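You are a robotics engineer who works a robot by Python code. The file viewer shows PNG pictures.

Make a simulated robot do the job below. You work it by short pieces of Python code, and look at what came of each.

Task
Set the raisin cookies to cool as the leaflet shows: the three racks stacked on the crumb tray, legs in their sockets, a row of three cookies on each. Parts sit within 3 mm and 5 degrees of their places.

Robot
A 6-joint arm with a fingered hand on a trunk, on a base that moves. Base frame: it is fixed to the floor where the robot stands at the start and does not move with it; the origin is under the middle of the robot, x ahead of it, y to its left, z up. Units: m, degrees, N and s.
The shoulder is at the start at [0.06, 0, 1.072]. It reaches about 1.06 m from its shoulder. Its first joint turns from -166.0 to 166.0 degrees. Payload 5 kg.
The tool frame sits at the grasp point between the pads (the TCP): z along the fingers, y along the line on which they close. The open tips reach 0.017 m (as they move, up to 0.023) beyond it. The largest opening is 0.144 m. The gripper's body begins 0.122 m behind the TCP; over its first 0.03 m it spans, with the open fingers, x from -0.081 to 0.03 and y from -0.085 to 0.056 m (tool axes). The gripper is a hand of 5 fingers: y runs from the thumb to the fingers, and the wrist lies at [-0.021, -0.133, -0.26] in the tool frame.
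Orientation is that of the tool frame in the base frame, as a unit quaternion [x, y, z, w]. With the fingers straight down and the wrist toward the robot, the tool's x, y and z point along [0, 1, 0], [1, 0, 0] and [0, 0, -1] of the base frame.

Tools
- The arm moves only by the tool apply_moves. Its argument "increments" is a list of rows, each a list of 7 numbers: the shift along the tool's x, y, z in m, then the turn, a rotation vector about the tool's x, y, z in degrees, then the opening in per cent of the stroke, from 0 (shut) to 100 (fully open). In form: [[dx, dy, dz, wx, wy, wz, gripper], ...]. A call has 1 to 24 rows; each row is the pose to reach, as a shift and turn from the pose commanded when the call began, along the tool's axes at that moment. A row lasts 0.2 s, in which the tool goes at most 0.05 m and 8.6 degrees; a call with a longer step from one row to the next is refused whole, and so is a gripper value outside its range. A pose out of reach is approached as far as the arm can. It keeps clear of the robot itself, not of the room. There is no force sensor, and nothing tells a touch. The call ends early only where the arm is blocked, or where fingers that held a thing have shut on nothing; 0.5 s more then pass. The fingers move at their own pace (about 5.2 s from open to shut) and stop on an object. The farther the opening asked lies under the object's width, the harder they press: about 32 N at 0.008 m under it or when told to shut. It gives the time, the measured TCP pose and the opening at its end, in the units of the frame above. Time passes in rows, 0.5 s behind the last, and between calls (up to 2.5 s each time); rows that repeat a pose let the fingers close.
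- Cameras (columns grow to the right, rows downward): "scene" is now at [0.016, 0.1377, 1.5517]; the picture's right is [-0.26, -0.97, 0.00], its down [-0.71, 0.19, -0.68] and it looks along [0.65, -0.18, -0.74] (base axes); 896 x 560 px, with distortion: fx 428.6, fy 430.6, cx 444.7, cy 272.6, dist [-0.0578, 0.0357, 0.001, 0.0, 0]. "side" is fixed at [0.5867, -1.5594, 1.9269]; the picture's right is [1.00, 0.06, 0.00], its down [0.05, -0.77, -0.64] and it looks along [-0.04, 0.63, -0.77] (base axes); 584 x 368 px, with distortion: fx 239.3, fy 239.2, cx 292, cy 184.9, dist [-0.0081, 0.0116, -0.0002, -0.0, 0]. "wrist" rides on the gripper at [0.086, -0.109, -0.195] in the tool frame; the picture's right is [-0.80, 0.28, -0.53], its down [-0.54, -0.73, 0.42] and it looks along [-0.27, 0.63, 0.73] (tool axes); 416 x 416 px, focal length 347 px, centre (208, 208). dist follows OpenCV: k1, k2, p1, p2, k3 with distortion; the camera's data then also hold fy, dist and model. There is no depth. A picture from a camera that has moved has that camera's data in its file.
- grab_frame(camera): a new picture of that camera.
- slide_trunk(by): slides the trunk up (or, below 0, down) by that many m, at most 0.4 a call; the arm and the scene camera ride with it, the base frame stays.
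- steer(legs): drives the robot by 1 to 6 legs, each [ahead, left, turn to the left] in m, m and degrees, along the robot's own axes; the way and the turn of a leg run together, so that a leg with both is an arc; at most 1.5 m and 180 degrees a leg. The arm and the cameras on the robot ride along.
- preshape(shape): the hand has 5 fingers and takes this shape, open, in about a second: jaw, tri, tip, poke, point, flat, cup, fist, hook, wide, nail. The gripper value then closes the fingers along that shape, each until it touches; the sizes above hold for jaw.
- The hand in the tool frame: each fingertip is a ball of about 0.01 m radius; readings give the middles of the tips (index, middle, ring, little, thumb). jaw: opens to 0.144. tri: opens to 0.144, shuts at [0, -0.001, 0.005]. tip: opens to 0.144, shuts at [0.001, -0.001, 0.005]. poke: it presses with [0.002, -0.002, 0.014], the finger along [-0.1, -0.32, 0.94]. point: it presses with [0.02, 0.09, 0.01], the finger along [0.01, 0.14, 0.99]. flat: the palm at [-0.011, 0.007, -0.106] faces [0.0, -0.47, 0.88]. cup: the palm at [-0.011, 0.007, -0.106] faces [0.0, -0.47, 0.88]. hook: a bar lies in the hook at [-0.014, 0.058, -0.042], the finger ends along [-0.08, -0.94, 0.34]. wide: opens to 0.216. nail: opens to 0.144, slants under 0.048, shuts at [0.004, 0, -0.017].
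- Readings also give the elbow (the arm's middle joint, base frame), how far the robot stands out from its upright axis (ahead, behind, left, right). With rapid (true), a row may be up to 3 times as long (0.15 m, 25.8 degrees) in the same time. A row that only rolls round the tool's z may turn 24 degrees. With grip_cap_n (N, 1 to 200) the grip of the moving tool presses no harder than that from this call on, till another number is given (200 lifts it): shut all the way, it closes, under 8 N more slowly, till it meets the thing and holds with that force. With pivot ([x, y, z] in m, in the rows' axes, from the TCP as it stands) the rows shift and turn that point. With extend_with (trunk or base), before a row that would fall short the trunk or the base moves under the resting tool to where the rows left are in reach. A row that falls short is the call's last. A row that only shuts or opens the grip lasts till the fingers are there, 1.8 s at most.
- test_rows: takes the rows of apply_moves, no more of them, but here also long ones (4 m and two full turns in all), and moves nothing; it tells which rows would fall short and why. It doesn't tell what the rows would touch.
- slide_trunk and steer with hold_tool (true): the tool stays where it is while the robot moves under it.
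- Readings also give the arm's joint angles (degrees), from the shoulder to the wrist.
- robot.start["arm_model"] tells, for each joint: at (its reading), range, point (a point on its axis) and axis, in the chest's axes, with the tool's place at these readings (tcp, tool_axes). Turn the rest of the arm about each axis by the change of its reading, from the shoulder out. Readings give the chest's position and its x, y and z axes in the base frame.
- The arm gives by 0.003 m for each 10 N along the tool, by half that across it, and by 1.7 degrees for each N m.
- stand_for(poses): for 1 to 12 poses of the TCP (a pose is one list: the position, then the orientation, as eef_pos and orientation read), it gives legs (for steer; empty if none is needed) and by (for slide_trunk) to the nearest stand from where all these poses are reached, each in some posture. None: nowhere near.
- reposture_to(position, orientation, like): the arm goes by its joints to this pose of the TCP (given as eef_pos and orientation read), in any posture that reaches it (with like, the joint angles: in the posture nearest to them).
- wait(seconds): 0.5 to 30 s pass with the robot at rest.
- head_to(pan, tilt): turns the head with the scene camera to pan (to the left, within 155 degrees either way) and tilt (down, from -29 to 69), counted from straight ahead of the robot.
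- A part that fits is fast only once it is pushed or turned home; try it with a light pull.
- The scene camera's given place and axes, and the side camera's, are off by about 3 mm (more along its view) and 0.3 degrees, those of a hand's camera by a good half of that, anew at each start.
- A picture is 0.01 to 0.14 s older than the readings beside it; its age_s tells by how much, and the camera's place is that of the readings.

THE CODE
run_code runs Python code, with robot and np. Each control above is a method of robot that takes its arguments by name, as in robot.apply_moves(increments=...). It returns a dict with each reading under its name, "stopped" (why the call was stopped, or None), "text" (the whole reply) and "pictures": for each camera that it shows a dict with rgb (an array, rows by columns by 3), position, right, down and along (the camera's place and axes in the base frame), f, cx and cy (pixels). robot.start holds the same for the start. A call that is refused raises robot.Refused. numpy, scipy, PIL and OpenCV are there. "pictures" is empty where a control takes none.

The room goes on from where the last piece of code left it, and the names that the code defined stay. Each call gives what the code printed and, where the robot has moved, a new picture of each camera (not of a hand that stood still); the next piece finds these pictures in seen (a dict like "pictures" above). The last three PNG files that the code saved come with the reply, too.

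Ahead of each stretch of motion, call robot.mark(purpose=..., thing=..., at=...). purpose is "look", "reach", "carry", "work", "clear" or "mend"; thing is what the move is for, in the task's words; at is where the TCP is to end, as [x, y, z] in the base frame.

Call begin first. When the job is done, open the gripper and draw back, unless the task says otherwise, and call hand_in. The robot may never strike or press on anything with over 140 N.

Request:
begin()

```text
The code runs in /workdir/runs/start0.
t: 0.0
eef_pos: [0.1327, 0.462, 1.1624]
orientation: [0.707, 0.707, -0.001, 0.001]
grip_width: 0.1435
shape: jaw
fingertips: [[0.0087, 0.0812, 0.0048], [-0.0164, 0.083, 0.0063], [-0.0391, 0.0829, -0.0004], [-0.0614, 0.0795, -0.0259], [0.0002, -0.0828, 0.0028]]
joint angles: [-97.9, -1.5, 0.0, 97.3, -71.9, 109.5, 64.5]
elbow: [0.0563, 0.0317, 1.4269]
trunk travel left (down, up): [-0.481, 0.109]
robot x, y, heading: [0.0028, -0.0019, -0.1]
stands out: [0.319, 0.319, 0.566, 0.319]
chest position: [-0.0001, 0.0018, 1.0718]
chest axes: [[1.0, 0.0, 0.0004], [0.0, 1.0, -0.0015], [-0.0004, 0.0015, 1.0]]
head pan, tilt: [-14.9, 47.4]
at 0 s; pictures: scene, wrist, side
```

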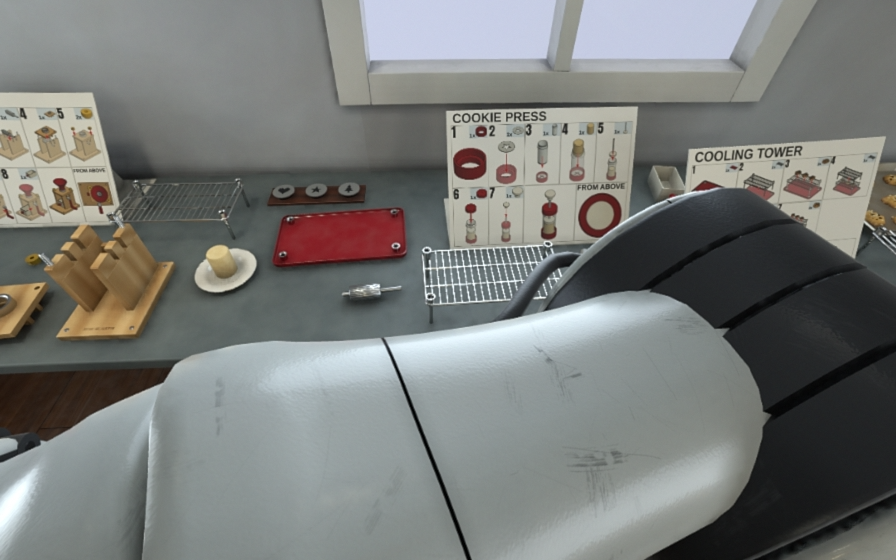

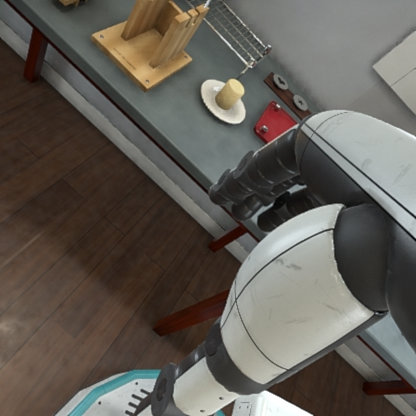

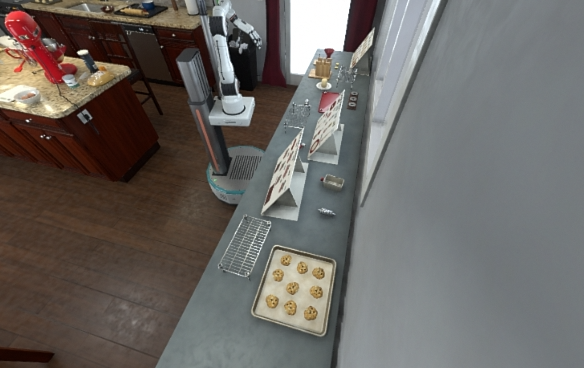

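```python
import cv2, json
from PIL import Image
s=robot.start
for k,v in s.items():
    if k!='pictures': print(k, v)
for c,p in s['pictures'].items():
    print(c,{k:(v if k!='rgb' else v.shape) for k,v in p.items()})
def save(name,img,box=None,k=1):
    if box is not None:
        x0,y0,x1,y1=box; img=img[y0:y1,x0:x1]
    if k!=1: img=cv2.resize(img,None,fx=k,fy=k,interpolation=cv2.INTER_CUBIC)
    Image.fromarray(img).save(name)
save('a.png',s['pictures']['scene']['rgb'],(640,110,896,290),5)
save('b.png',s['pictures']['side']['rgb'],(190,20,400,350),4)
save('c.png',s['pictures']['scene']['rgb'],(80,150,600,350),3)
print([m for m in dir(robot) if not m.startswith('_')])
```

```text
stopped None
text t: 0.0
eef_pos: [0.1327, 0.462, 1.1624]
orientation: [0.707, 0.707, -0.001, 0.001]
grip_width: 0.1435
shape: jaw
fingertips: [[0.0087, 0.0812, 0.0048], [-0.0164, 0.083, 0.0063], [-0.0391, 0.0829, -0.0004], [-0.0614, 0.0795, -0.0259], [0.0002, -0.0828, 0.0028]]
joint angles: [-97.9, -1.5, 0.0, 97.3, -71.9, 109.5, 64.5]
elbow: [0.0563, 0.0317, 1.4269]
trunk travel left (down, up): [-0.481, 0.109]
robot x, y, heading: [0.0028, -0.0019, -0.1]
stands out: [0.319, 0.319, 0.566, 0.319]
chest position: [-0.0001, 0.0018, 1.0718]
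chest axes: [[1.0, 0.0, 0.0004], [0.0, 1.0, -0.0015], [-0.0004, 0.0015, 1.0]]
head pan, tilt: [-14.9, 47.4]
t 0.0
eef_pos [0.1327, 0.462, 1.1624]
orientation [0.707, 0.707, -0.001, 0.001]
grip_width 0.1435
shape jaw
fingertips [[0.0087, 0.0812, 0.0048], [-0.0164, 0.083, 0.0063], [-0.0391, 0.0829, -0.0004], [-0.0614, 0.0795, -0.0259], [0.0002, -0.0828, 0.0028]]
joint angles [-97.9, -1.5, 0.0, 97.3, -71.9, 109.5, 64.5]
elbow [0.0563, 0.0317, 1.4269]
trunk travel left (down, up) [-0.481, 0.109]
robot x, y, heading [0.0028, -0.0019, -0.1]
stands out [0.319, 0.319, 0.566, 0.319]
chest position [-0.0001, 0.0018, 1.0718]
chest axes [[1.0, 0.0, 0.0004], [0.0, 1.0, -0.0015], [-0.0004, 0.0015, 1.0]]
head pan, tilt [-14.9, 47.4]
arm_model {'at': [-97.88, -1.46, 0.0, 97.31, -71.89, 109.49, 64.54], 'range': [[-164.0, 164.0], [-84.0, 118.0], [0.0, 0.0], [2.0, 147.0], [-164.0, 164.0], [-164.0, 164.0], [-172.0, 172.0]], 'point': [[0.0604, -0.0013, -0.1714], [0.0604, -0.0016, 0.0002], [0.0608, -0.0044, 0.1063], [0.0564, 0.0278, 0.3549], [0.038, 0.1611, 0.3806], [-0.0001, 0.436, 0.3525], [0.042, 0.4361, 0.2966]], 'axis': [[-0.0004, 0.0015, -1.0], [-0.9906, -0.1371, 0.0002], [0.0, 0.0, 0.0], [-0.9906, -0.1371, 0.0002], [-0.1365, 0.9855, -0.1006], [-0.3237, 0.374, -0.8691], [0.6016, 0.0017, -0.7988]], 'slides': [False, False, False, False, False, False, False], 'tcp': [0.1332, 0.4578, 0.0923], 'tool_axes': [[-0.0001, 1.0, 0.002], [1.0, 0.0001, -0.0003], [-0.0003, 0.002, -1.0]]}
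scene {'position': array([0.016 , 0.1377, 1.5517]), 'right': array([-0.2578, -0.9662,  0.0013]), 'down': array([-0.7106,  0.1887, -0.6779]), 'along': array([ 0.6547, -0.1757, -0.7352]), 'f': 428.6, 'cx': 444.7, 'cy': 272.6, 'fy': 430.6, 'dist': array([-0.0578,  0.0357,  0.001 ,  0.    ,  0.    ]), 'model': 'radial', 'age_s': 0.047, 'rgb': (560, 896, 3)}
wrist {'position': array([0.0238, 0.5478, 1.3564]), 'right': array([ 0.284 , -0.7964,  0.534 ]), 'down': array([-0.7249, -0.5428, -0.4239]), 'along': array([ 0.6275, -0.2666, -0.7315]), 'f': 346.9, 'cx': 208.0, 'cy': 208.0, 'age_s': 0.038, 'rgb': (416, 416, 3)}
side {'position': array([ 0.5867, -1.5594,  1.9269]), 'right': array([0.9983, 0.0584, 0.    ]), 'down': array([ 0.0451, -0.7706, -0.6358]), 'along': array([-0.0371,  0.6347, -0.7719]), 'f': 239.3, 'cx': 292.0, 'cy': 184.9, 'fy': 239.2, 'dist': array([-0.0081,  0.0116, -0.0002, -0.    ,  0.    ]), 'model': 'radial', 'age_s': 0.031, 'rgb': (368, 584, 3)}
['Refused', 'start']
at 0 s; pictures: a.png, b.png, c.png
```

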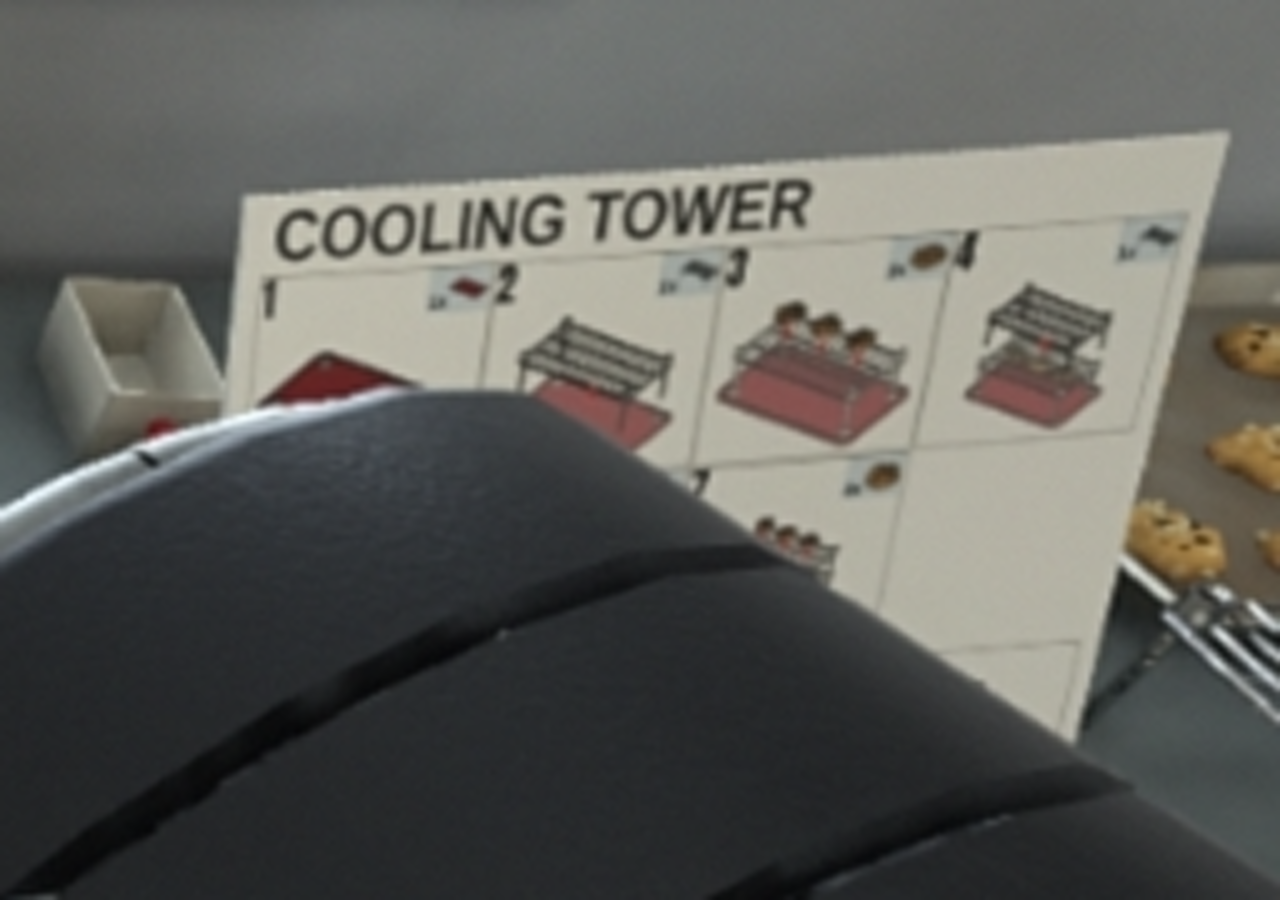

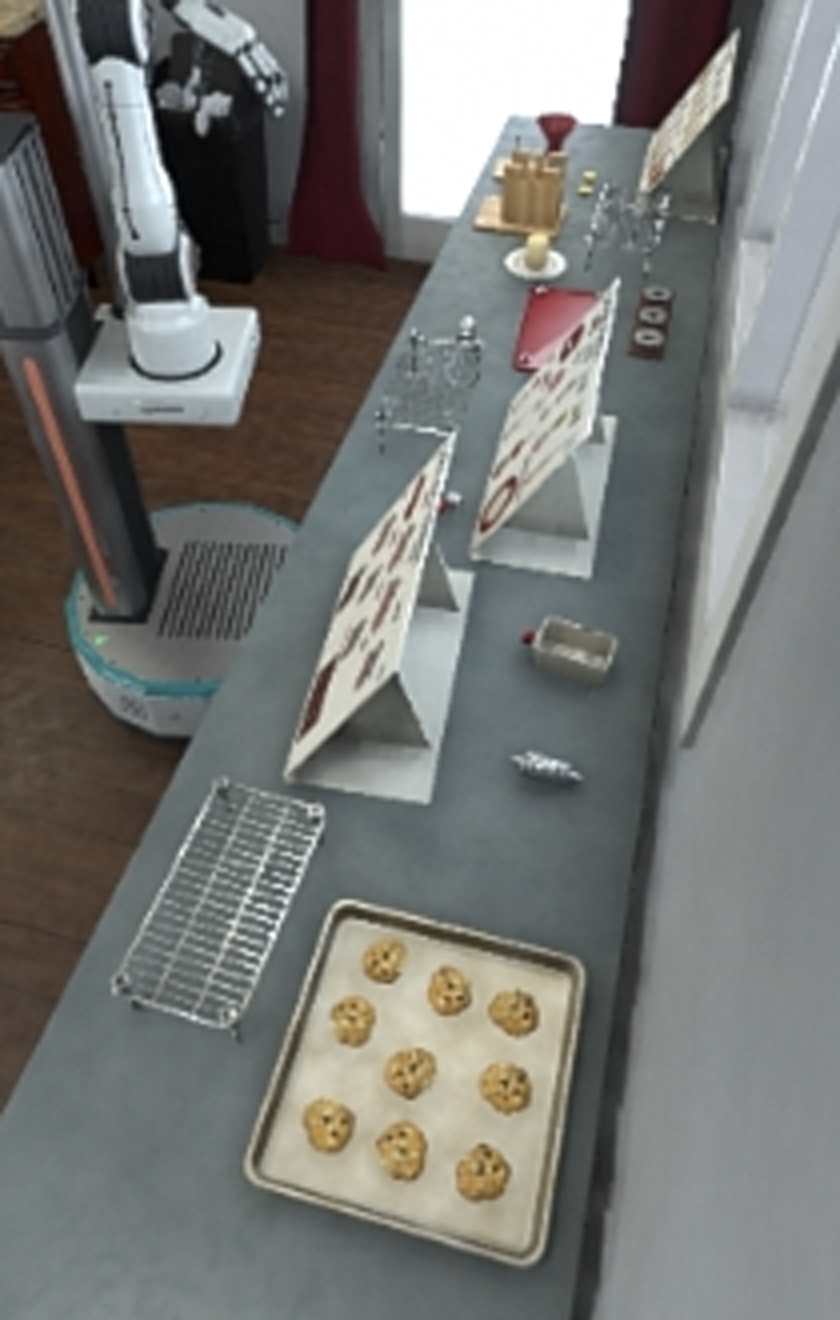

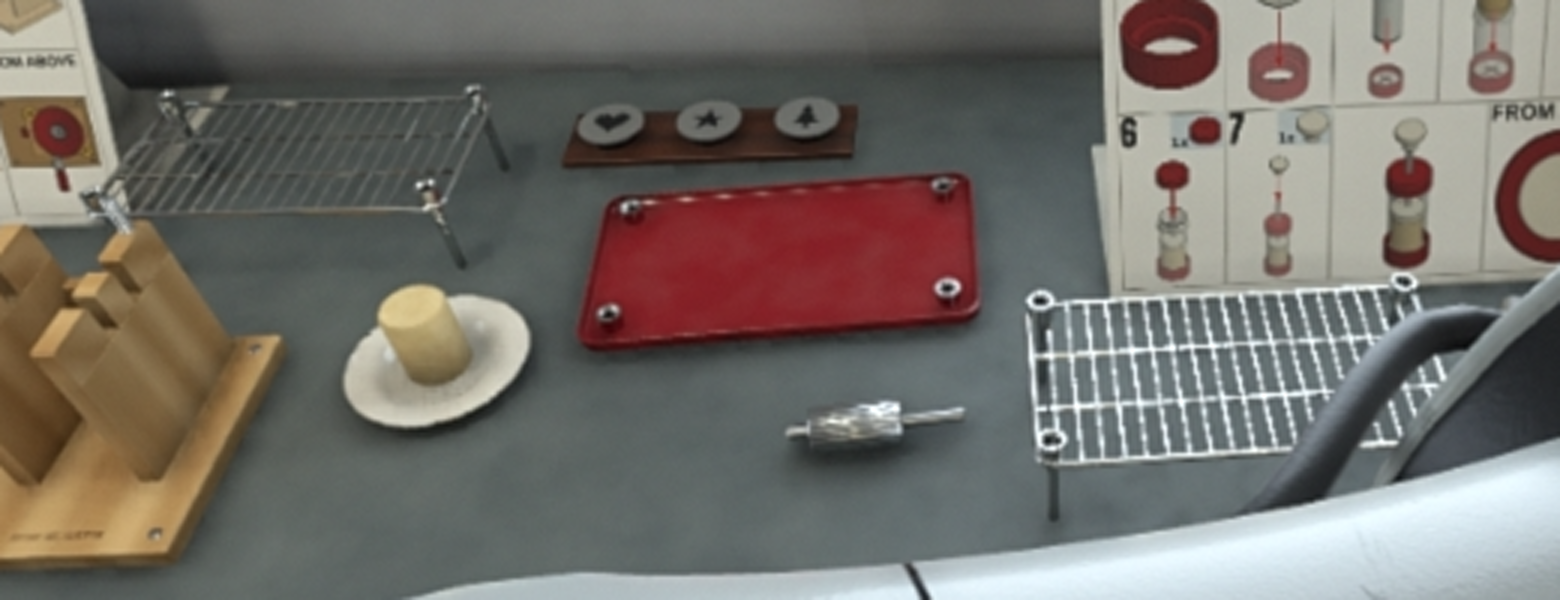

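```python
from scipy.spatial.transform import Rotation as Rot, Slerp
from scipy.optimize import least_squares
np.set_printoptions(precision=4,suppress=True,linewidth=160)
def KD(p):
    K=np.array([[p['f'],0,p['cx']],[0,p.get('fy',p['f']),p['cy']],[0,0,1.]])
    D=np.array(p.get('dist',np.zeros(5)),float)
    return K,D
def camR(p):
    M=np.stack([p['right'],p['down'],p['along']],1).astype(float)
    U,_,Vt=np.linalg.svd(M); return U@Vt
def ray(p,uv):
    K,D=KD(p)
    n=cv2.undistortPointsIter(np.array([[uv]],float),K,D,None,None,(3,50,1e-9))[0,0]
    d=camR(p)@np.array([n[0],n[1],1.]); return np.array(p['position'],float),d/np.linalg.norm(d)
def onz(p,uv,z):
    o,d=ray(p,uv); return o+d*(z-o[2])/d[2]
def proj(p,X):
    X=np.atleast_2d(np.array(X,float)); K,D=KD(p)
    c=(X-p['position'])@camR(p)
    x=c[:,0]/c[:,2]; y=c[:,1]/c[:,2]; r2=x*x+y*y
    k=1+D[0]*r2+D[1]*r2**2+D[4]*r2**3
    xd=x*k+2*D[2]*x*y+D[3]*(r2+2*x*x); yd=y*k+D[2]*(r2+2*y*y)+2*D[3]*x*y
    return np.stack([K[0,0]*xd+K[0,2],K[1,1]*yd+K[1,2]],1)
def tri(obs):
    A=np.zeros((3,3));b=np.zeros(3);rs=[]
    for p,uv in obs:
        o,d=ray(p,uv);M=np.eye(3)-np.outer(d,d);A+=M;b+=M@o;rs.append((o,M))
    X=np.linalg.solve(A,b)
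    return X,[round(float(np.linalg.norm(M@(X-o))),4) for o,M in rs]
S0=s['pictures']['scene'];D0=s['pictures']['side'];W0=s['pictures']['wrist']
save('a.png',D0['rgb'],(270,60,370,150),10)
save('b.png',W0['rgb'],(180,0,330,160),6)
print(tri([(S0,(80+608/3,150+315/3)),(W0,(264,129))]))
print(tri([(S0,(80+630/3,150+208/3)),(W0,(277,107))]))
print(tri([(S0,(80+946/3,150+290/3)),(D0,(190+523/4,20+360/4))]))
```

```text
(array([0.7556, 0.3119, 0.8799]), [0.0022, 0.0022])
(array([0.8776, 0.294 , 0.8796]), [0.0018, 0.0018])
(array([0.7156, 0.0631, 0.8784]), [0.0041, 0.0041])
at 0 s; pictures: a.png, b.png
```

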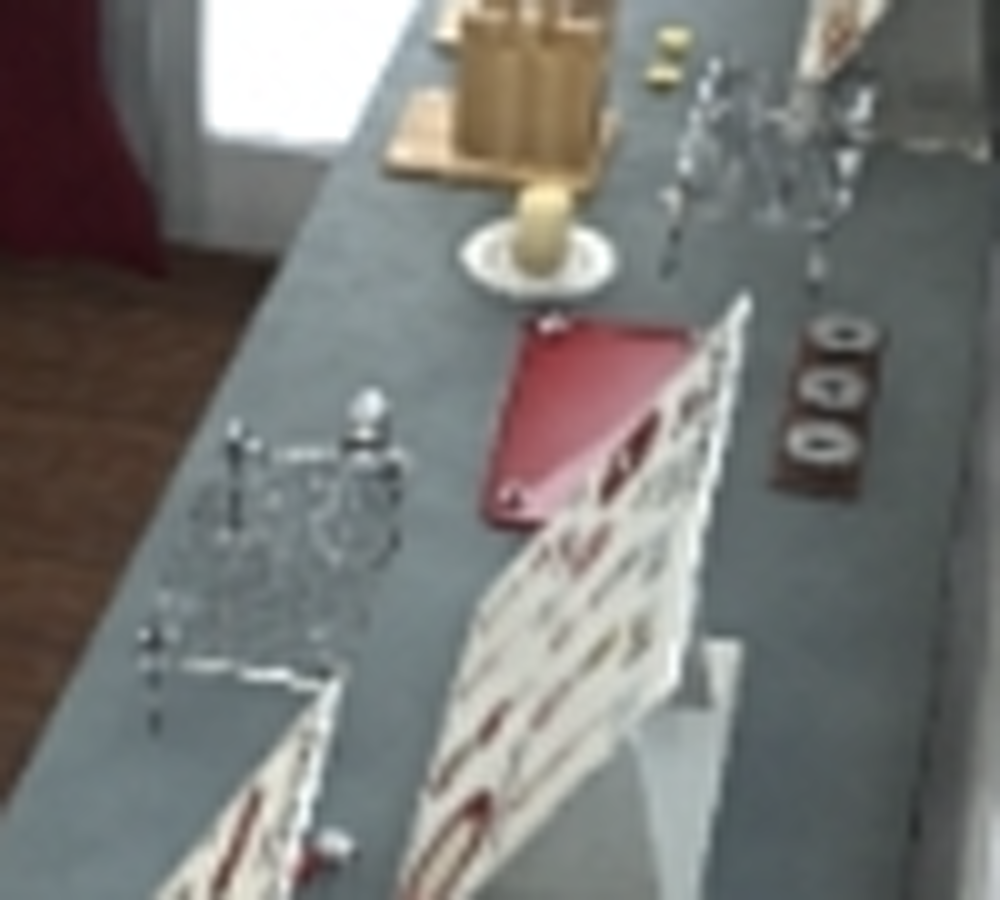

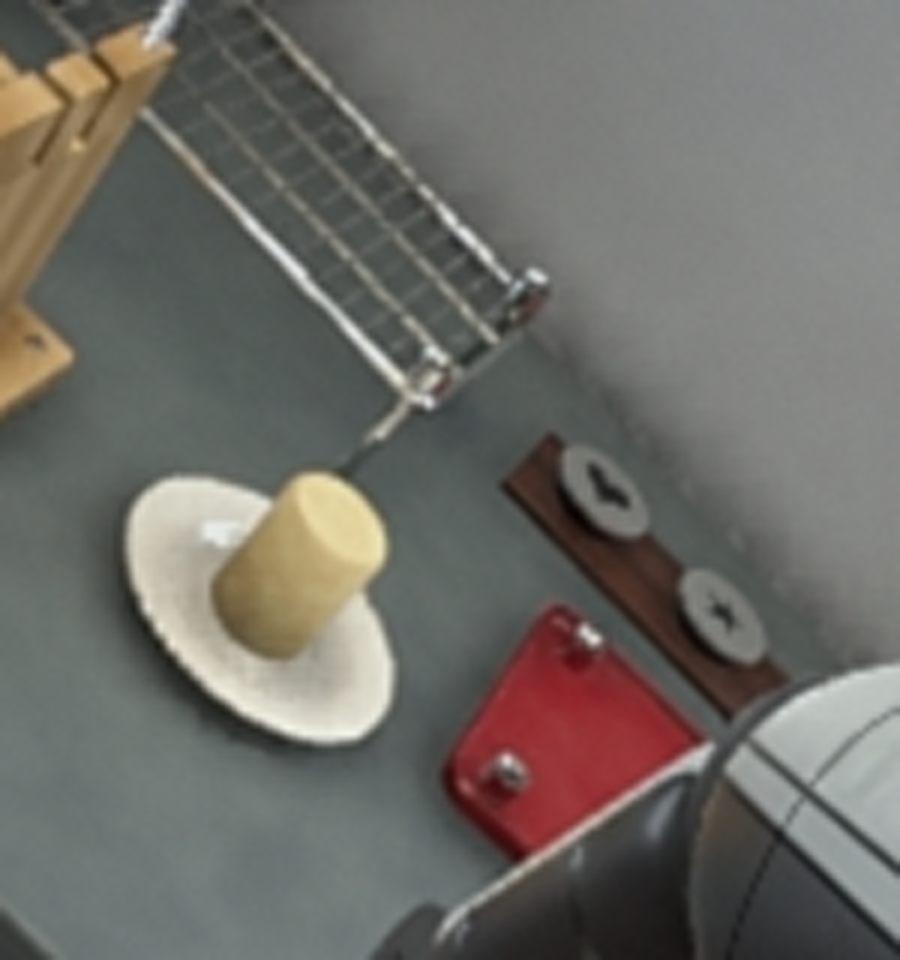

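```python
def ortho(p,z,x0,x1,y0,y1,res=0.002,grid=0.1):
    xs=np.arange(x1,x0,-res);ys=np.arange(y1,y0,-res)
    Y,X=np.meshgrid(ys,xs)
    P=np.stack([X.ravel(),Y.ravel(),np.full(X.size,z)],1)
    uv=proj(p,P).astype(np.float32)
    c=(P-p['position'])@camR(p); bad=(c[:,2]<0.02)|(np.hypot(c[:,0],c[:,1])>2*c[:,2]); uv[bad]=-10
    im=cv2.remap(p['rgb'],uv[:,0].reshape(X.shape),uv[:,1].reshape(X.shape),cv2.INTER_CUBIC).copy()
    if grid:
        ov=im.copy()
        for x in np.arange(np.ceil(x0/grid)*grid,x1,grid):
            r=int(round((x1-x)/res));cv2.line(ov,(0,r),(im.shape[1],r),(0,255,255),1);cv2.putText(im,'%.2f'%x,(2,r-2),0,0.4,(255,255,0),1);cv2.putText(ov,'%.2f'%x,(2,r-2),0,0.4,(255,255,0),1)
        for y in np.arange(np.ceil(y0/grid)*grid,y1,grid):
            c=int(round((y1-y)/res));cv2.line(ov,(c,0),(c,im.shape[0]),(0,255,255),1);cv2.putText(im,'%.2f'%y,(c+2,12),0,0.4,(255,255,0),1);cv2.putText(ov,'%.2f'%y,(c+2,12),0,0.4,(255,255,0),1)
        im=cv2.addWeighted(im,0.7,ov,0.3,0)
    return im
save('a.png',ortho(S0,0.86,0.0,1.2,-1.5,1.2))
save('b.png',ortho(D0,0.86,0.0,1.2,-1.5,1.2))
save('c.png',ortho(D0,0.0,-2.0,1.2,-2,2,res=0.004,grid=0.5))
```

```text
at 0 s; pictures: a.png, b.png, c.png
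```

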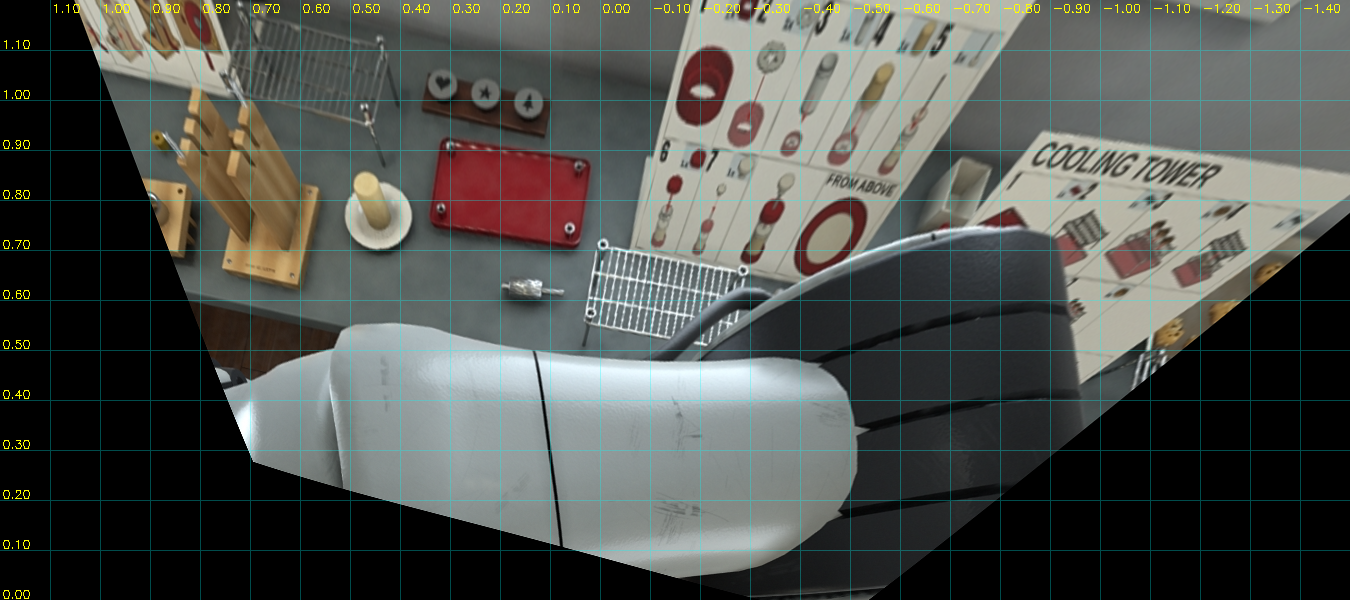

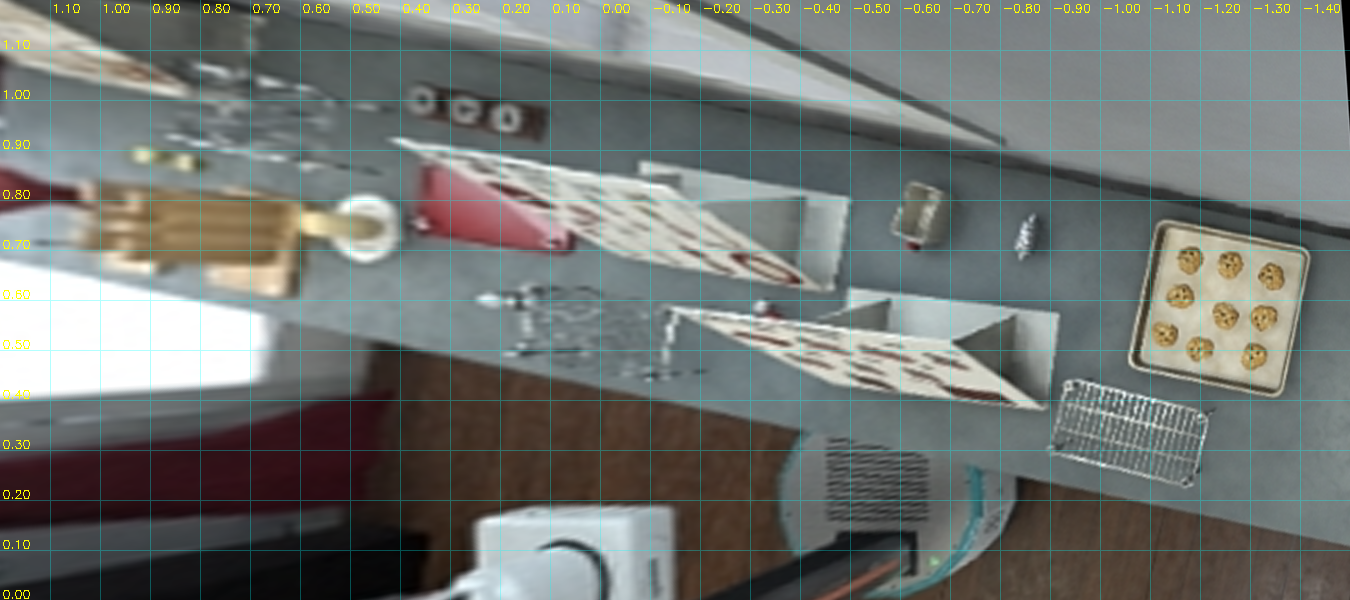

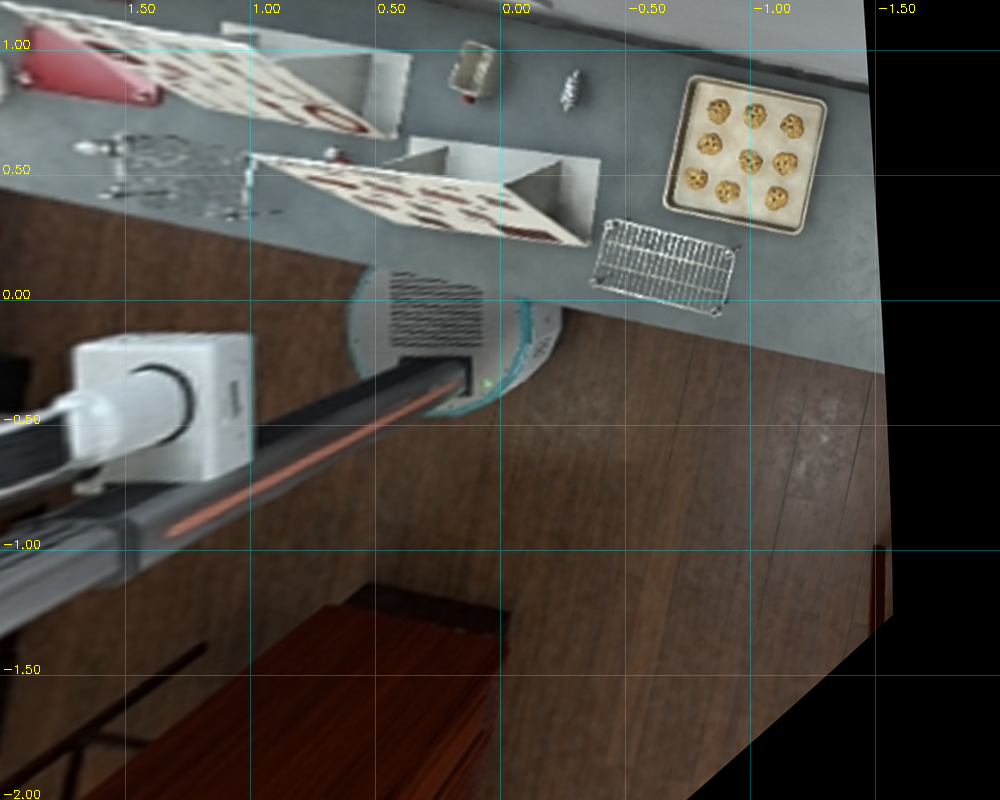

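```python
import pickle
AM=s['arm_model']
def fk_chest(q):
    T=np.eye(4);pts=[]
    for i in range(7):
        a=np.array(AM['axis'][i]);p=np.array(AM['point'][i])
        pts.append(T[:3,:3]@p+T[:3,3])
        if np.linalg.norm(a)<0.5: continue
        R=Rot.from_rotvec(a/np.linalg.norm(a)*np.radians(q[i]-AM['at'][i])).as_matrix()
        M=np.eye(4);M[:3,:3]=R;M[:3,3]=p-R@p;T=T@M
    return T[:3,:3]@np.array(AM['tcp'])+T[:3,3],T[:3,:3]@np.array(AM['tool_axes']).T,np.array(pts)
JI=[0,1,3,4,5,6]
def ik_chest(p,R,q0):
    q0=np.array(q0,float)
    def f(x):
        q=q0.copy();q[JI]=x;pp,RR,_=fk_chest(q)
        return np.r_[(pp-p)*10,Rot.from_matrix(RR@R.T).as_rotvec()]
    rg=np.array(AM['range'])[JI]
    r=least_squares(f,np.clip(q0[JI],rg[:,0]+.01,rg[:,1]-.01),bounds=(rg[:,0],rg[:,1]))
    q=q0.copy();q[JI]=r.x;return q,np.linalg.norm(r.fun)
print('cooling TL',tri([(S0,(640+245/5,110+195/5)),(D0,(190+455/4,20+432/4))]))
print('cooling TR',tri([(S0,(640+1230/5,110+131/5)),(D0,(190+398/4,20+668/4))]))
print('press TL',tri([(S0,(447,111)),(D0,(190+620/4,20+280/4))]))
print('press TR',tri([(S0,(638,107)),(D0,(190+596/4,20+425/4))]))
print('rackA near-left socket',tri([(S0,(80+1051/3,150+440/3)),(D0,(270+23.5,60+43.5))]))
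print('rackA near-left foot',tri([(S0,(80+1053/3,150+520/3)),(D0,(270+23.5,60+53))]))
print('rackB near-right socket',tri([(S0,(80+427/3,150+188/3)),(W0,(180+435/6,358/6))]))
print('rackB far-right socket',tri([(S0,(80+475/3,150+92/3)),(W0,(180+535/6,280/6))]))
print('dough top',tri([(S0,(80+413/3,150+308/3)),(W0,(180+342/6,520/6))]))
print('wood top',tri([(S0,(80+147/3,150+222/3)),(W0,(180+178/6,47/6))]))
for uv in [(1040,300),(1403,282),(1051,440)]: print(onz(S0,(80+uv[0]/3,150+uv[1]/3),0.945))
for uv in [(30,82),(157,333),(212,250),(366,390)]: print('table leg foot',onz(W0,uv,0))
save('a.png',W0['rgb'],None,2.5)
save('b.png',D0['rgb'],(160,0,300,130),7)
```

```text
cooling TL (array([ 0.5877, -0.4965,  1.1228]), [0.0007, 0.0007])
cooling TR (array([ 0.5348, -0.9108,  1.1208]), [0.0033, 0.0033])
press TL (array([ 0.8427, -0.0879,  1.1241]), [0.0013, 0.0013])
press TR (array([ 0.769 , -0.4923,  1.1297]), [0.0112, 0.0112])
rackA near-left socket (array([0.5058, 0.0327, 0.9426]), [0.0013, 0.0013])
rackA near-left foot (array([0.5059, 0.0335, 0.8605]), [0.001, 0.001])
rackB near-right socket (array([0.8663, 0.4298, 0.9403]), [0.0006, 0.0006])
rackB far-right socket (array([0.9843, 0.4019, 0.9407]), [0.0009, 0.0009])
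dough top (array([0.7481, 0.4336, 0.9267]), [0.0014, 0.0014])
wood top (array([0.7929, 0.5796, 1.0019]), [0.0011, 0.0011])
[0.6255 0.012  0.945 ]
[ 0.579  -0.2329  0.945 ]
[0.5054 0.0335 0.945 ]
table leg foot [1.2107 1.088  0.    ]
table leg foot [0.481  0.0615 0.    ]
table leg foot [ 0.9721 -0.0487  0.    ]
table leg foot [ 0.7424 -1.1968  0.    ]
at 0 s; pictures: a.png, b.png
```

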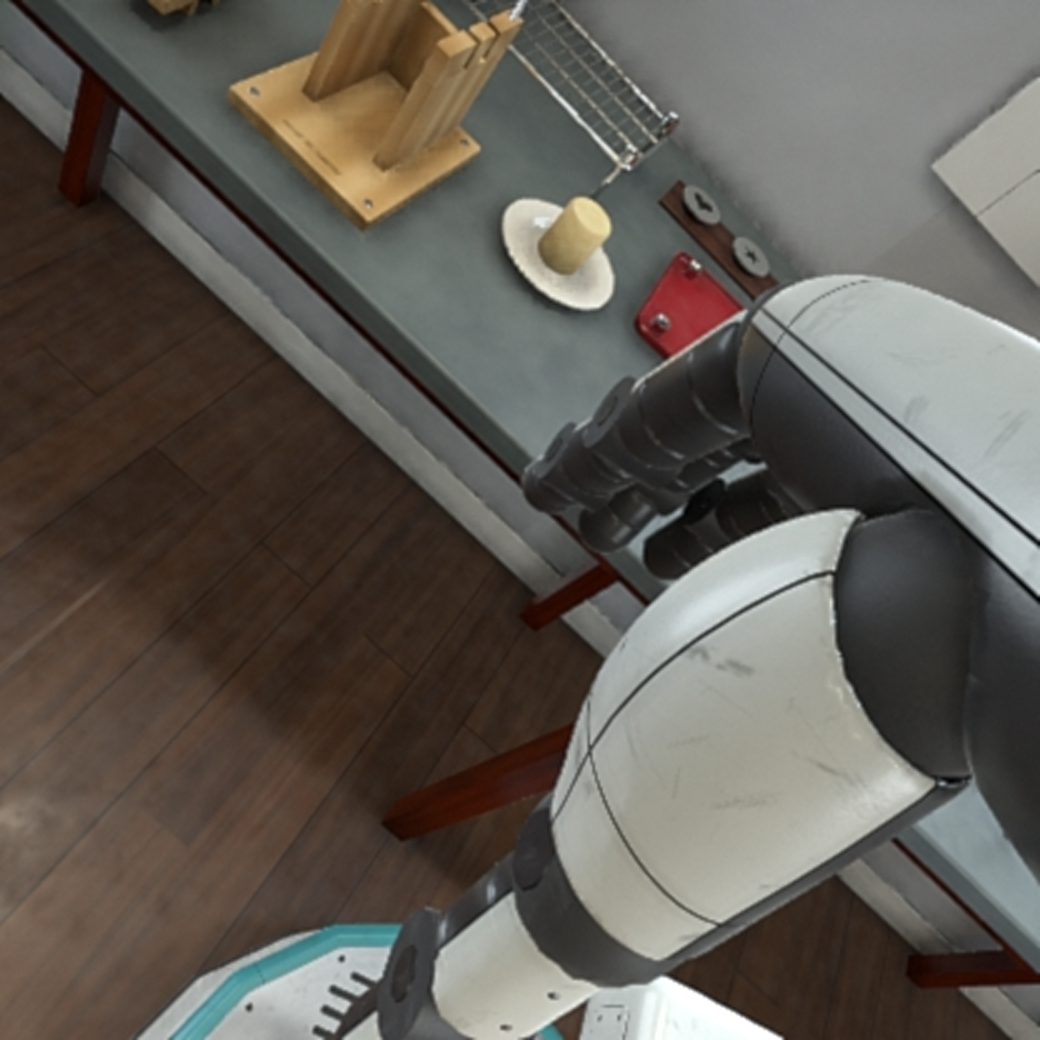

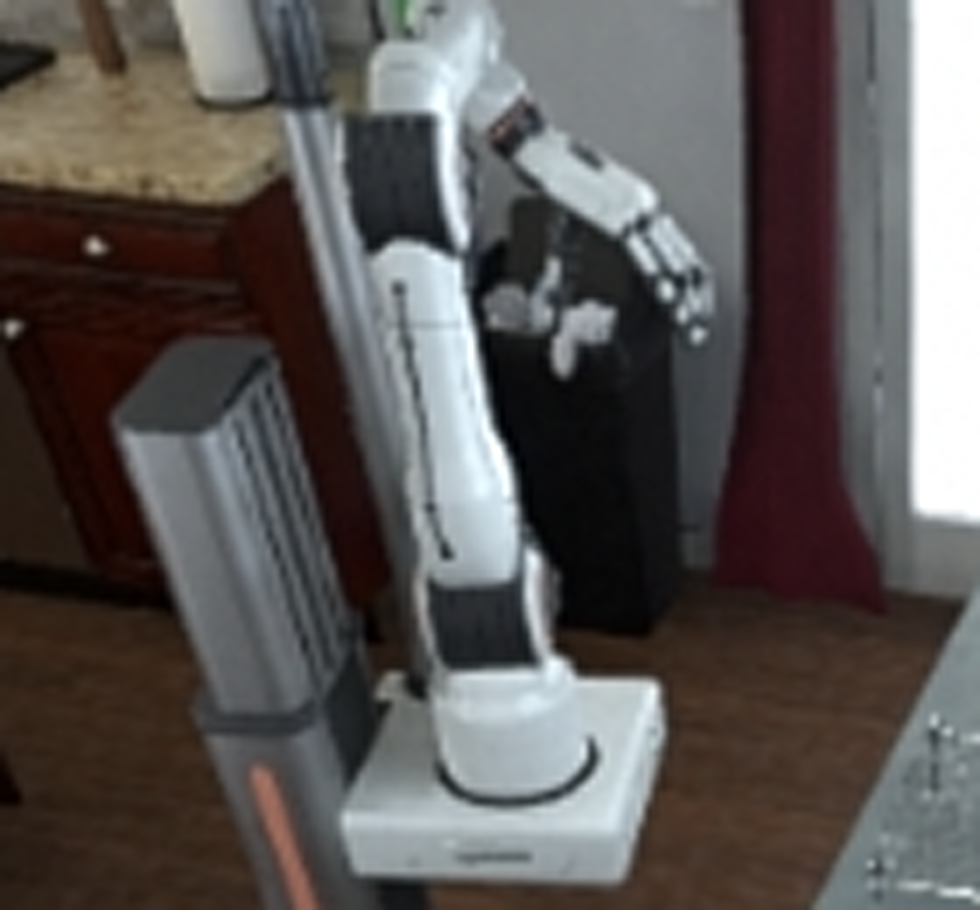

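```python
CA=np.radians(-11.6)
def Rz(d): return Rot.from_euler('z',d,degrees=True).as_matrix()
RC=Rz(-11.6)
def uv2w(u,v,z=0): return RC@np.array([u,v,z],float)
def w2uv(p): return RC.T@np.array(p,float)
RD=np.array([[0,1,0],[1,0,0],[0,0,-1.]]).T
def Rtool(yaw): return Rz(yaw)@RD
def segdist(p1,q1,p2,q2):
    t=np.linspace(0,1,40)[:,None];A=p2+(q2-p2)*t
    d=q1-p1;s_=np.clip(((A-p1)@d)/(d@d),0,1)[:,None]
    return np.linalg.norm(A-(p1+s_*d),axis=1).min()
def caps(q):
    p,R,pts=fk_chest(q)
    T=lambda v:p+R@np.array(v)
    return [(pts[1],pts[3],0.06),(pts[3],pts[4],0.06),(pts[4],pts[5],0.048),(pts[5],pts[6],0.045),(pts[6],T([-.02,0.01,-.13]),0.048),(T([-.02,0.01,-.13]),T([-.02,0.07,-.04]),0.04),(T([.086,-.109,-.195]),T([.03,-.1,-.21]),0.025)]
q0=np.array(s['joint angles'])
tray=np.array([0.7966,0.1785,0.88]);ty=-9.0
socks=[tray+Rz(ty)@np.array([a*.061,b*.125,0]) for a,b in[(-1,1),(1,1),(1,-1),(-1,-1)]]
# follow the posture from the start
q=q0.copy()
for t in np.linspace(0,1,12):
    a=np.radians(74*(1-t)-10*t);r=0.48+0.05*t
    q,e=ik_chest(np.array([r*np.cos(a),r*np.sin(a),0.09-0.1*t]),RD,q);print(q.round(0),round(e,4))
qf=q.copy()
for dz in (0.1,0,-0.1,-0.2):
  for bv in (0.0,0.15,0.3,0.45,0.6):
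    for hd in (-11.6,):
        B=uv2w(0.08,bv,1.072+dz);Rb=Rz(hd)
        q,e=ik_chest(Rb.T@(tray+[0,0,0.07]-B),Rb.T@Rtool(ty),qf)
        cam=np.array([0.016,0.136,0.48])
        print(dz,bv,hd,round(e,3),q.round(0),[round(min(segdist(cam,Rb.T@(x-B),a,b)-r for a,b,r in caps(q)),3) for x in socks+[tray+[0,0,.07]]])
```

```text
[-98.  -1.   0.  97. -72. 109.  65.] 0.0
[-90.  -4.   0. 102. -69. 101.  63.] 0.0
[-81.  -8.   0. 106. -65.  93.  61.] 0.0
[-72. -11.   0. 111. -62.  85.  57.] 0.0
[-63. -14.   0. 115. -58.  77.  53.] 0.0
[-52. -16.   0. 118. -53.  68.  46.] 0.0
[-41. -18.   0. 121. -47.  60.  38.] 0.0
[-29. -19.   0. 123. -39.  53.  28.] 0.0
[-17. -20.   0. 125. -28.  47.  14.] 0.0
[ -5. -19.   0. 126. -16.  43.  -3.] 0.0
[  7. -17.   0. 125.  -3.  41. -22.] 0.0
[ 19. -15.   0. 125.   8.  42. -42.] 0.0
0.1 0.0 -11.6 0.0 [ -33.   33.    0.   97.  138.  -28. -102.] [np.float64(0.066), np.float64(0.042), np.float64(-0.015), np.float64(-0.004), np.float64(0.015)]
0.1 0.15 -11.6 0.0 [-19.  25.   0. 111. -53.  15.  58.] [np.float64(0.078), np.float64(0.03), np.float64(0.005), np.float64(0.006), np.float64(0.026)]
0.1 0.3 -11.6 0.0 [ -1.  22.   0. 116.   7.   6. -11.] [np.float64(0.082), np.float64(0.042), np.float64(0.014), np.float64(0.005), np.float64(0.039)]
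0.1 0.45 -11.6 0.0 [ 17.  24.   0. 112.  50.  16. -73.] [np.float64(0.074), np.float64(0.074), np.float64(0.014), np.float64(-0.004), np.float64(0.029)]
0.1 0.6 -11.6 0.0 [ 32.  32.   0.  99.  44.  30. -84.] [np.float64(0.06), np.float64(0.082), np.float64(0.011), np.float64(-0.015), np.float64(0.026)]
0 0.0 -11.6 0.0 [-33.  25.   0.  94. -44.  38.  46.] [np.float64(0.065), np.float64(0.045), np.float64(-0.017), np.float64(0.003), np.float64(0.014)]
0 0.15 -11.6 0.0 [-19.  16.   0. 108. -32.  27.  30.] [np.float64(0.079), np.float64(0.051), np.float64(0.004), np.float64(0.017), np.float64(0.034)]
0 0.3 -11.6 0.0 [ -1.  12.   0. 113.  -3.  21.  -9.] [np.float64(0.081), np.float64(0.06), np.float64(0.018), np.float64(0.016), np.float64(0.043)]
0 0.45 -11.6 0.0 [ 17.  15.   0. 109.  22.  28. -50.] [np.float64(0.073), np.float64(0.082), np.float64(0.02), np.float64(0.003), np.float64(0.043)]
0 0.6 -11.6 0.0 [ 32.  24.   0.  96.  27.  39. -71.] [np.float64(0.059), np.float64(0.079), np.float64(0.012), np.float64(-0.012), np.float64(0.034)]
-0.1 0.0 -11.6 0.0 [-33.  20.   0.  86. -40.  51.  32.] [np.float64(0.065), np.float64(0.046), np.float64(-0.019), np.float64(-0.001), np.float64(0.014)]
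-0.1 0.15 -11.6 0.0 [-19.  10.   0. 100. -27.  41.  16.] [np.float64(0.079), np.float64(0.07), np.float64(0.002), np.float64(0.012), np.float64(0.034)]
-0.1 0.3 -11.6 0.0 [ -1.   6.   0. 105.  -8.  37. -12.] [np.float64(0.081), np.float64(0.082), np.float64(0.015), np.float64(0.015), np.float64(0.043)]
-0.1 0.45 -11.6 0.0 [ 17.   9.   0. 101.   9.  42. -42.] [np.float64(0.071), np.float64(0.079), np.float64(0.019), np.float64(0.008), np.float64(0.043)]
-0.1 0.6 -11.6 0.0 [ 32.  19.   0.  89.  15.  52. -64.] [np.float64(0.059), np.float64(0.078), np.float64(0.013), np.float64(-0.011), np.float64(0.034)]
-0.2 0.0 -11.6 0.0 [-33.  19.   0.  74. -40.  66.  20.] [np.float64(0.064), np.float64(0.046), np.float64(-0.023), np.float64(-0.008), np.float64(0.013)]
-0.2 0.15 -11.6 0.0 [-19.   8.   0.  89. -28.  56.   7.] [np.float64(0.079), np.float64(0.07), np.float64(0.002), np.float64(0.008), np.float64(0.034)]
-0.2 0.3 -11.6 0.0 [ -1.   3.   0.  94. -13.  53. -16.] [np.float64(0.081), np.float64(0.082), np.float64(0.014), np.float64(0.011), np.float64(0.043)]
-0.2 0.45 -11.6 0.0 [ 17.   7.   0.  90.  -0.  57. -41.] [np.float64(0.071), np.float64(0.081), np.float64(0.017), np.float64(0.003), np.float64(0.042)]
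-0.2 0.6 -11.6 0.0 [ 32.  17.   0.  77.   6.  66. -60.] [np.float64(0.059), np.float64(0.078), np.float64(0.012), np.float64(-0.012), np.float64(0.034)]
at 0 s; pictures: none, as the robot has not moved
```

```python
LOG=[]
st=dict(s)
def upd(r,show=True):
    global st
    st=dict(st);st.update({k:v for k,v in r.items()})
    if show:
        print({k:r.get(k) for k in ['stopped','t','eef_pos','orientation','grip_width','joint angles','robot x, y, heading','chest position']})
    return r
def snap(cam,tag,n=3):
    rs=[robot.grab_frame(camera=cam) for _ in range(n)]
    p=dict(rs[-1]['pictures'][cam])
    p['rgb']=np.round(np.mean([r['pictures'][cam]['rgb'].astype(float) for r in rs],0)).astype(np.uint8)
    p['cam']=cam;p['tag']=tag;p['st']={k:v for k,v in st.items() if k not in('pictures','text','arm_model')}
    PIC[tag]=p;return p
PIC={}
for c,t in (('scene','S0'),('wrist','W0'),('side','D0')):
    p=dict(s['pictures'][c]);p['cam']=c;p['tag']=t;p['st']={k:v for k,v in s.items() if k not in('pictures','text','arm_model')};PIC[t]=p
def basepose():
    ax=np.array(st['chest axes'][0]);c=np.array(st['chest position'])
    return c[:2],np.degrees(np.arctan2(ax[1],ax[0]))
def leg_to(u,v,hd=-11.6):
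    c,h=basepose();d=(Rz(-h)@np.r_[uv2w(u,v)[:2]-c,0])[:2];th=np.radians(hd-h)
    V=np.eye(2) if abs(th)<1e-5 else np.array([[np.sin(th),-(1-np.cos(th))],[1-np.cos(th),np.sin(th)]])/th
    a=np.linalg.solve(V,d);return [float(a[0]),float(a[1]),float(hd-h)]
a=robot.grab_frame(camera='scene');b=robot.grab_frame(camera='scene')
print(a.keys(),np.std(a['pictures']['scene']['rgb'].astype(float)-b['pictures']['scene']['rgb']))
snap('scene','S0');snap('wrist','W0');snap('side','D0')
robot.mark(purpose='reach',thing='first rack',at=[0.542,-0.10,0.925])
r=upd(robot.steer(legs=[leg_to(0.07,0.17)]));print(r['text'])
snap('scene','S1');snap('wrist','W1')
r=upd(robot.slide_trunk(by=-0.12))
snap('scene','S2');snap('wrist','W2')
for t in ['S0','S1','S2']: print(PIC[t]['position'],PIC[t]['right'],PIC[t]['along'])
```

```text
dict_keys(['stopped', 'text', 'taken', 'pictures']) 1.1444194454132293
{'stopped': None, 't': 1.8, 'eef_pos': [0.329, 0.5661, 1.1639], 'orientation': [0.777, 0.629, 0.0, 0.001], 'grip_width': 0.1442, 'joint angles': [-97.9, -1.4, 0.0, 97.3, -72.0, 109.6, 64.4], 'robot x, y, heading': [0.1036, 0.1406, -12.1], 'chest position': [0.1039, 0.144, 1.0718]}
t: 1.8
eef_pos: [0.329, 0.5661, 1.1639]
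orientation: [0.777, 0.629, 0.0, 0.001]
grip_width: 0.1442
shape: jaw
fingertips: [[0.0087, 0.0812, 0.0048], [-0.0164, 0.083, 0.0063], [-0.0391, 0.0829, -0.0004], [-0.0614, 0.0795, -0.0259], [0.0002, -0.0828, 0.0028]]
joint angles: [-97.9, -1.4, 0.0, 97.3, -72.0, 109.6, 64.4]
elbow: [0.1656, 0.1624, 1.4282]
trunk travel left (down, up): [-0.481, 0.109]
robot x, y, heading: [0.1036, 0.1406, -12.1]
stands out: [0.319, 0.319, 0.567, 0.319]
chest position: [0.1039, 0.144, 1.0718]
chest axes: [[0.9782, -0.2077, 0.0004], [0.2077, 0.9782, -0.0016], [0.0, 0.0016, 1.0]]
head pan, tilt: [-14.9, 47.4]
{'stopped': None, 't': 3.8, 'eef_pos': [0.3287, 0.5655, 1.0432], 'orientation': [0.777, 0.63, 0.0, 0.002], 'grip_width': 0.1442, 'joint angles': [-98.0, -1.4, 0.0, 97.2, -72.0, 109.7, 64.5], 'robot x, y, heading': [0.1036, 0.1407, -12.1], 'chest position': [0.1044, 0.1441, 0.9517]}
[0.016  0.1377 1.5517] [-0.2578 -0.9662  0.0013] [ 0.6547 -0.1757 -0.7352]
[0.149  0.2739 1.5517] [-0.4529 -0.8916  0.0015] [ 0.6039 -0.3079 -0.7352]
[0.1488 0.2735 1.4315] [-0.4526 -0.8917  0.0013] [ 0.604  -0.3077 -0.7352]
at 4 s; pictures: scene, wrist, side
```

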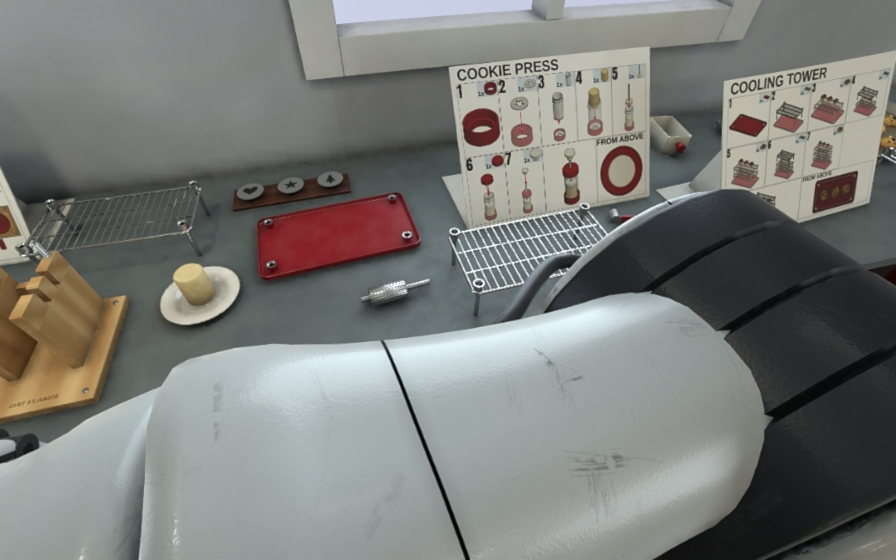

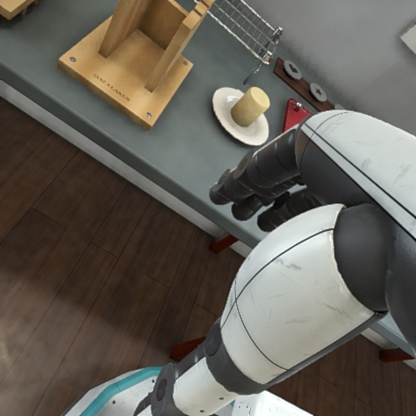

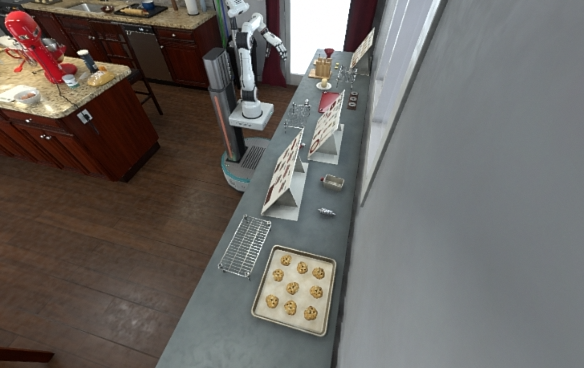

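```python
save('a.png',PIC['S2']['rgb'],(710,40,896,230),6)
save('b.png',PIC['S2']['rgb'],(430,190,630,330),7)
save('c.png',PIC['S2']['rgb'],(170,170,430,290),6)
```

```text
at 4 s; pictures: a.png, b.png, c.png
```

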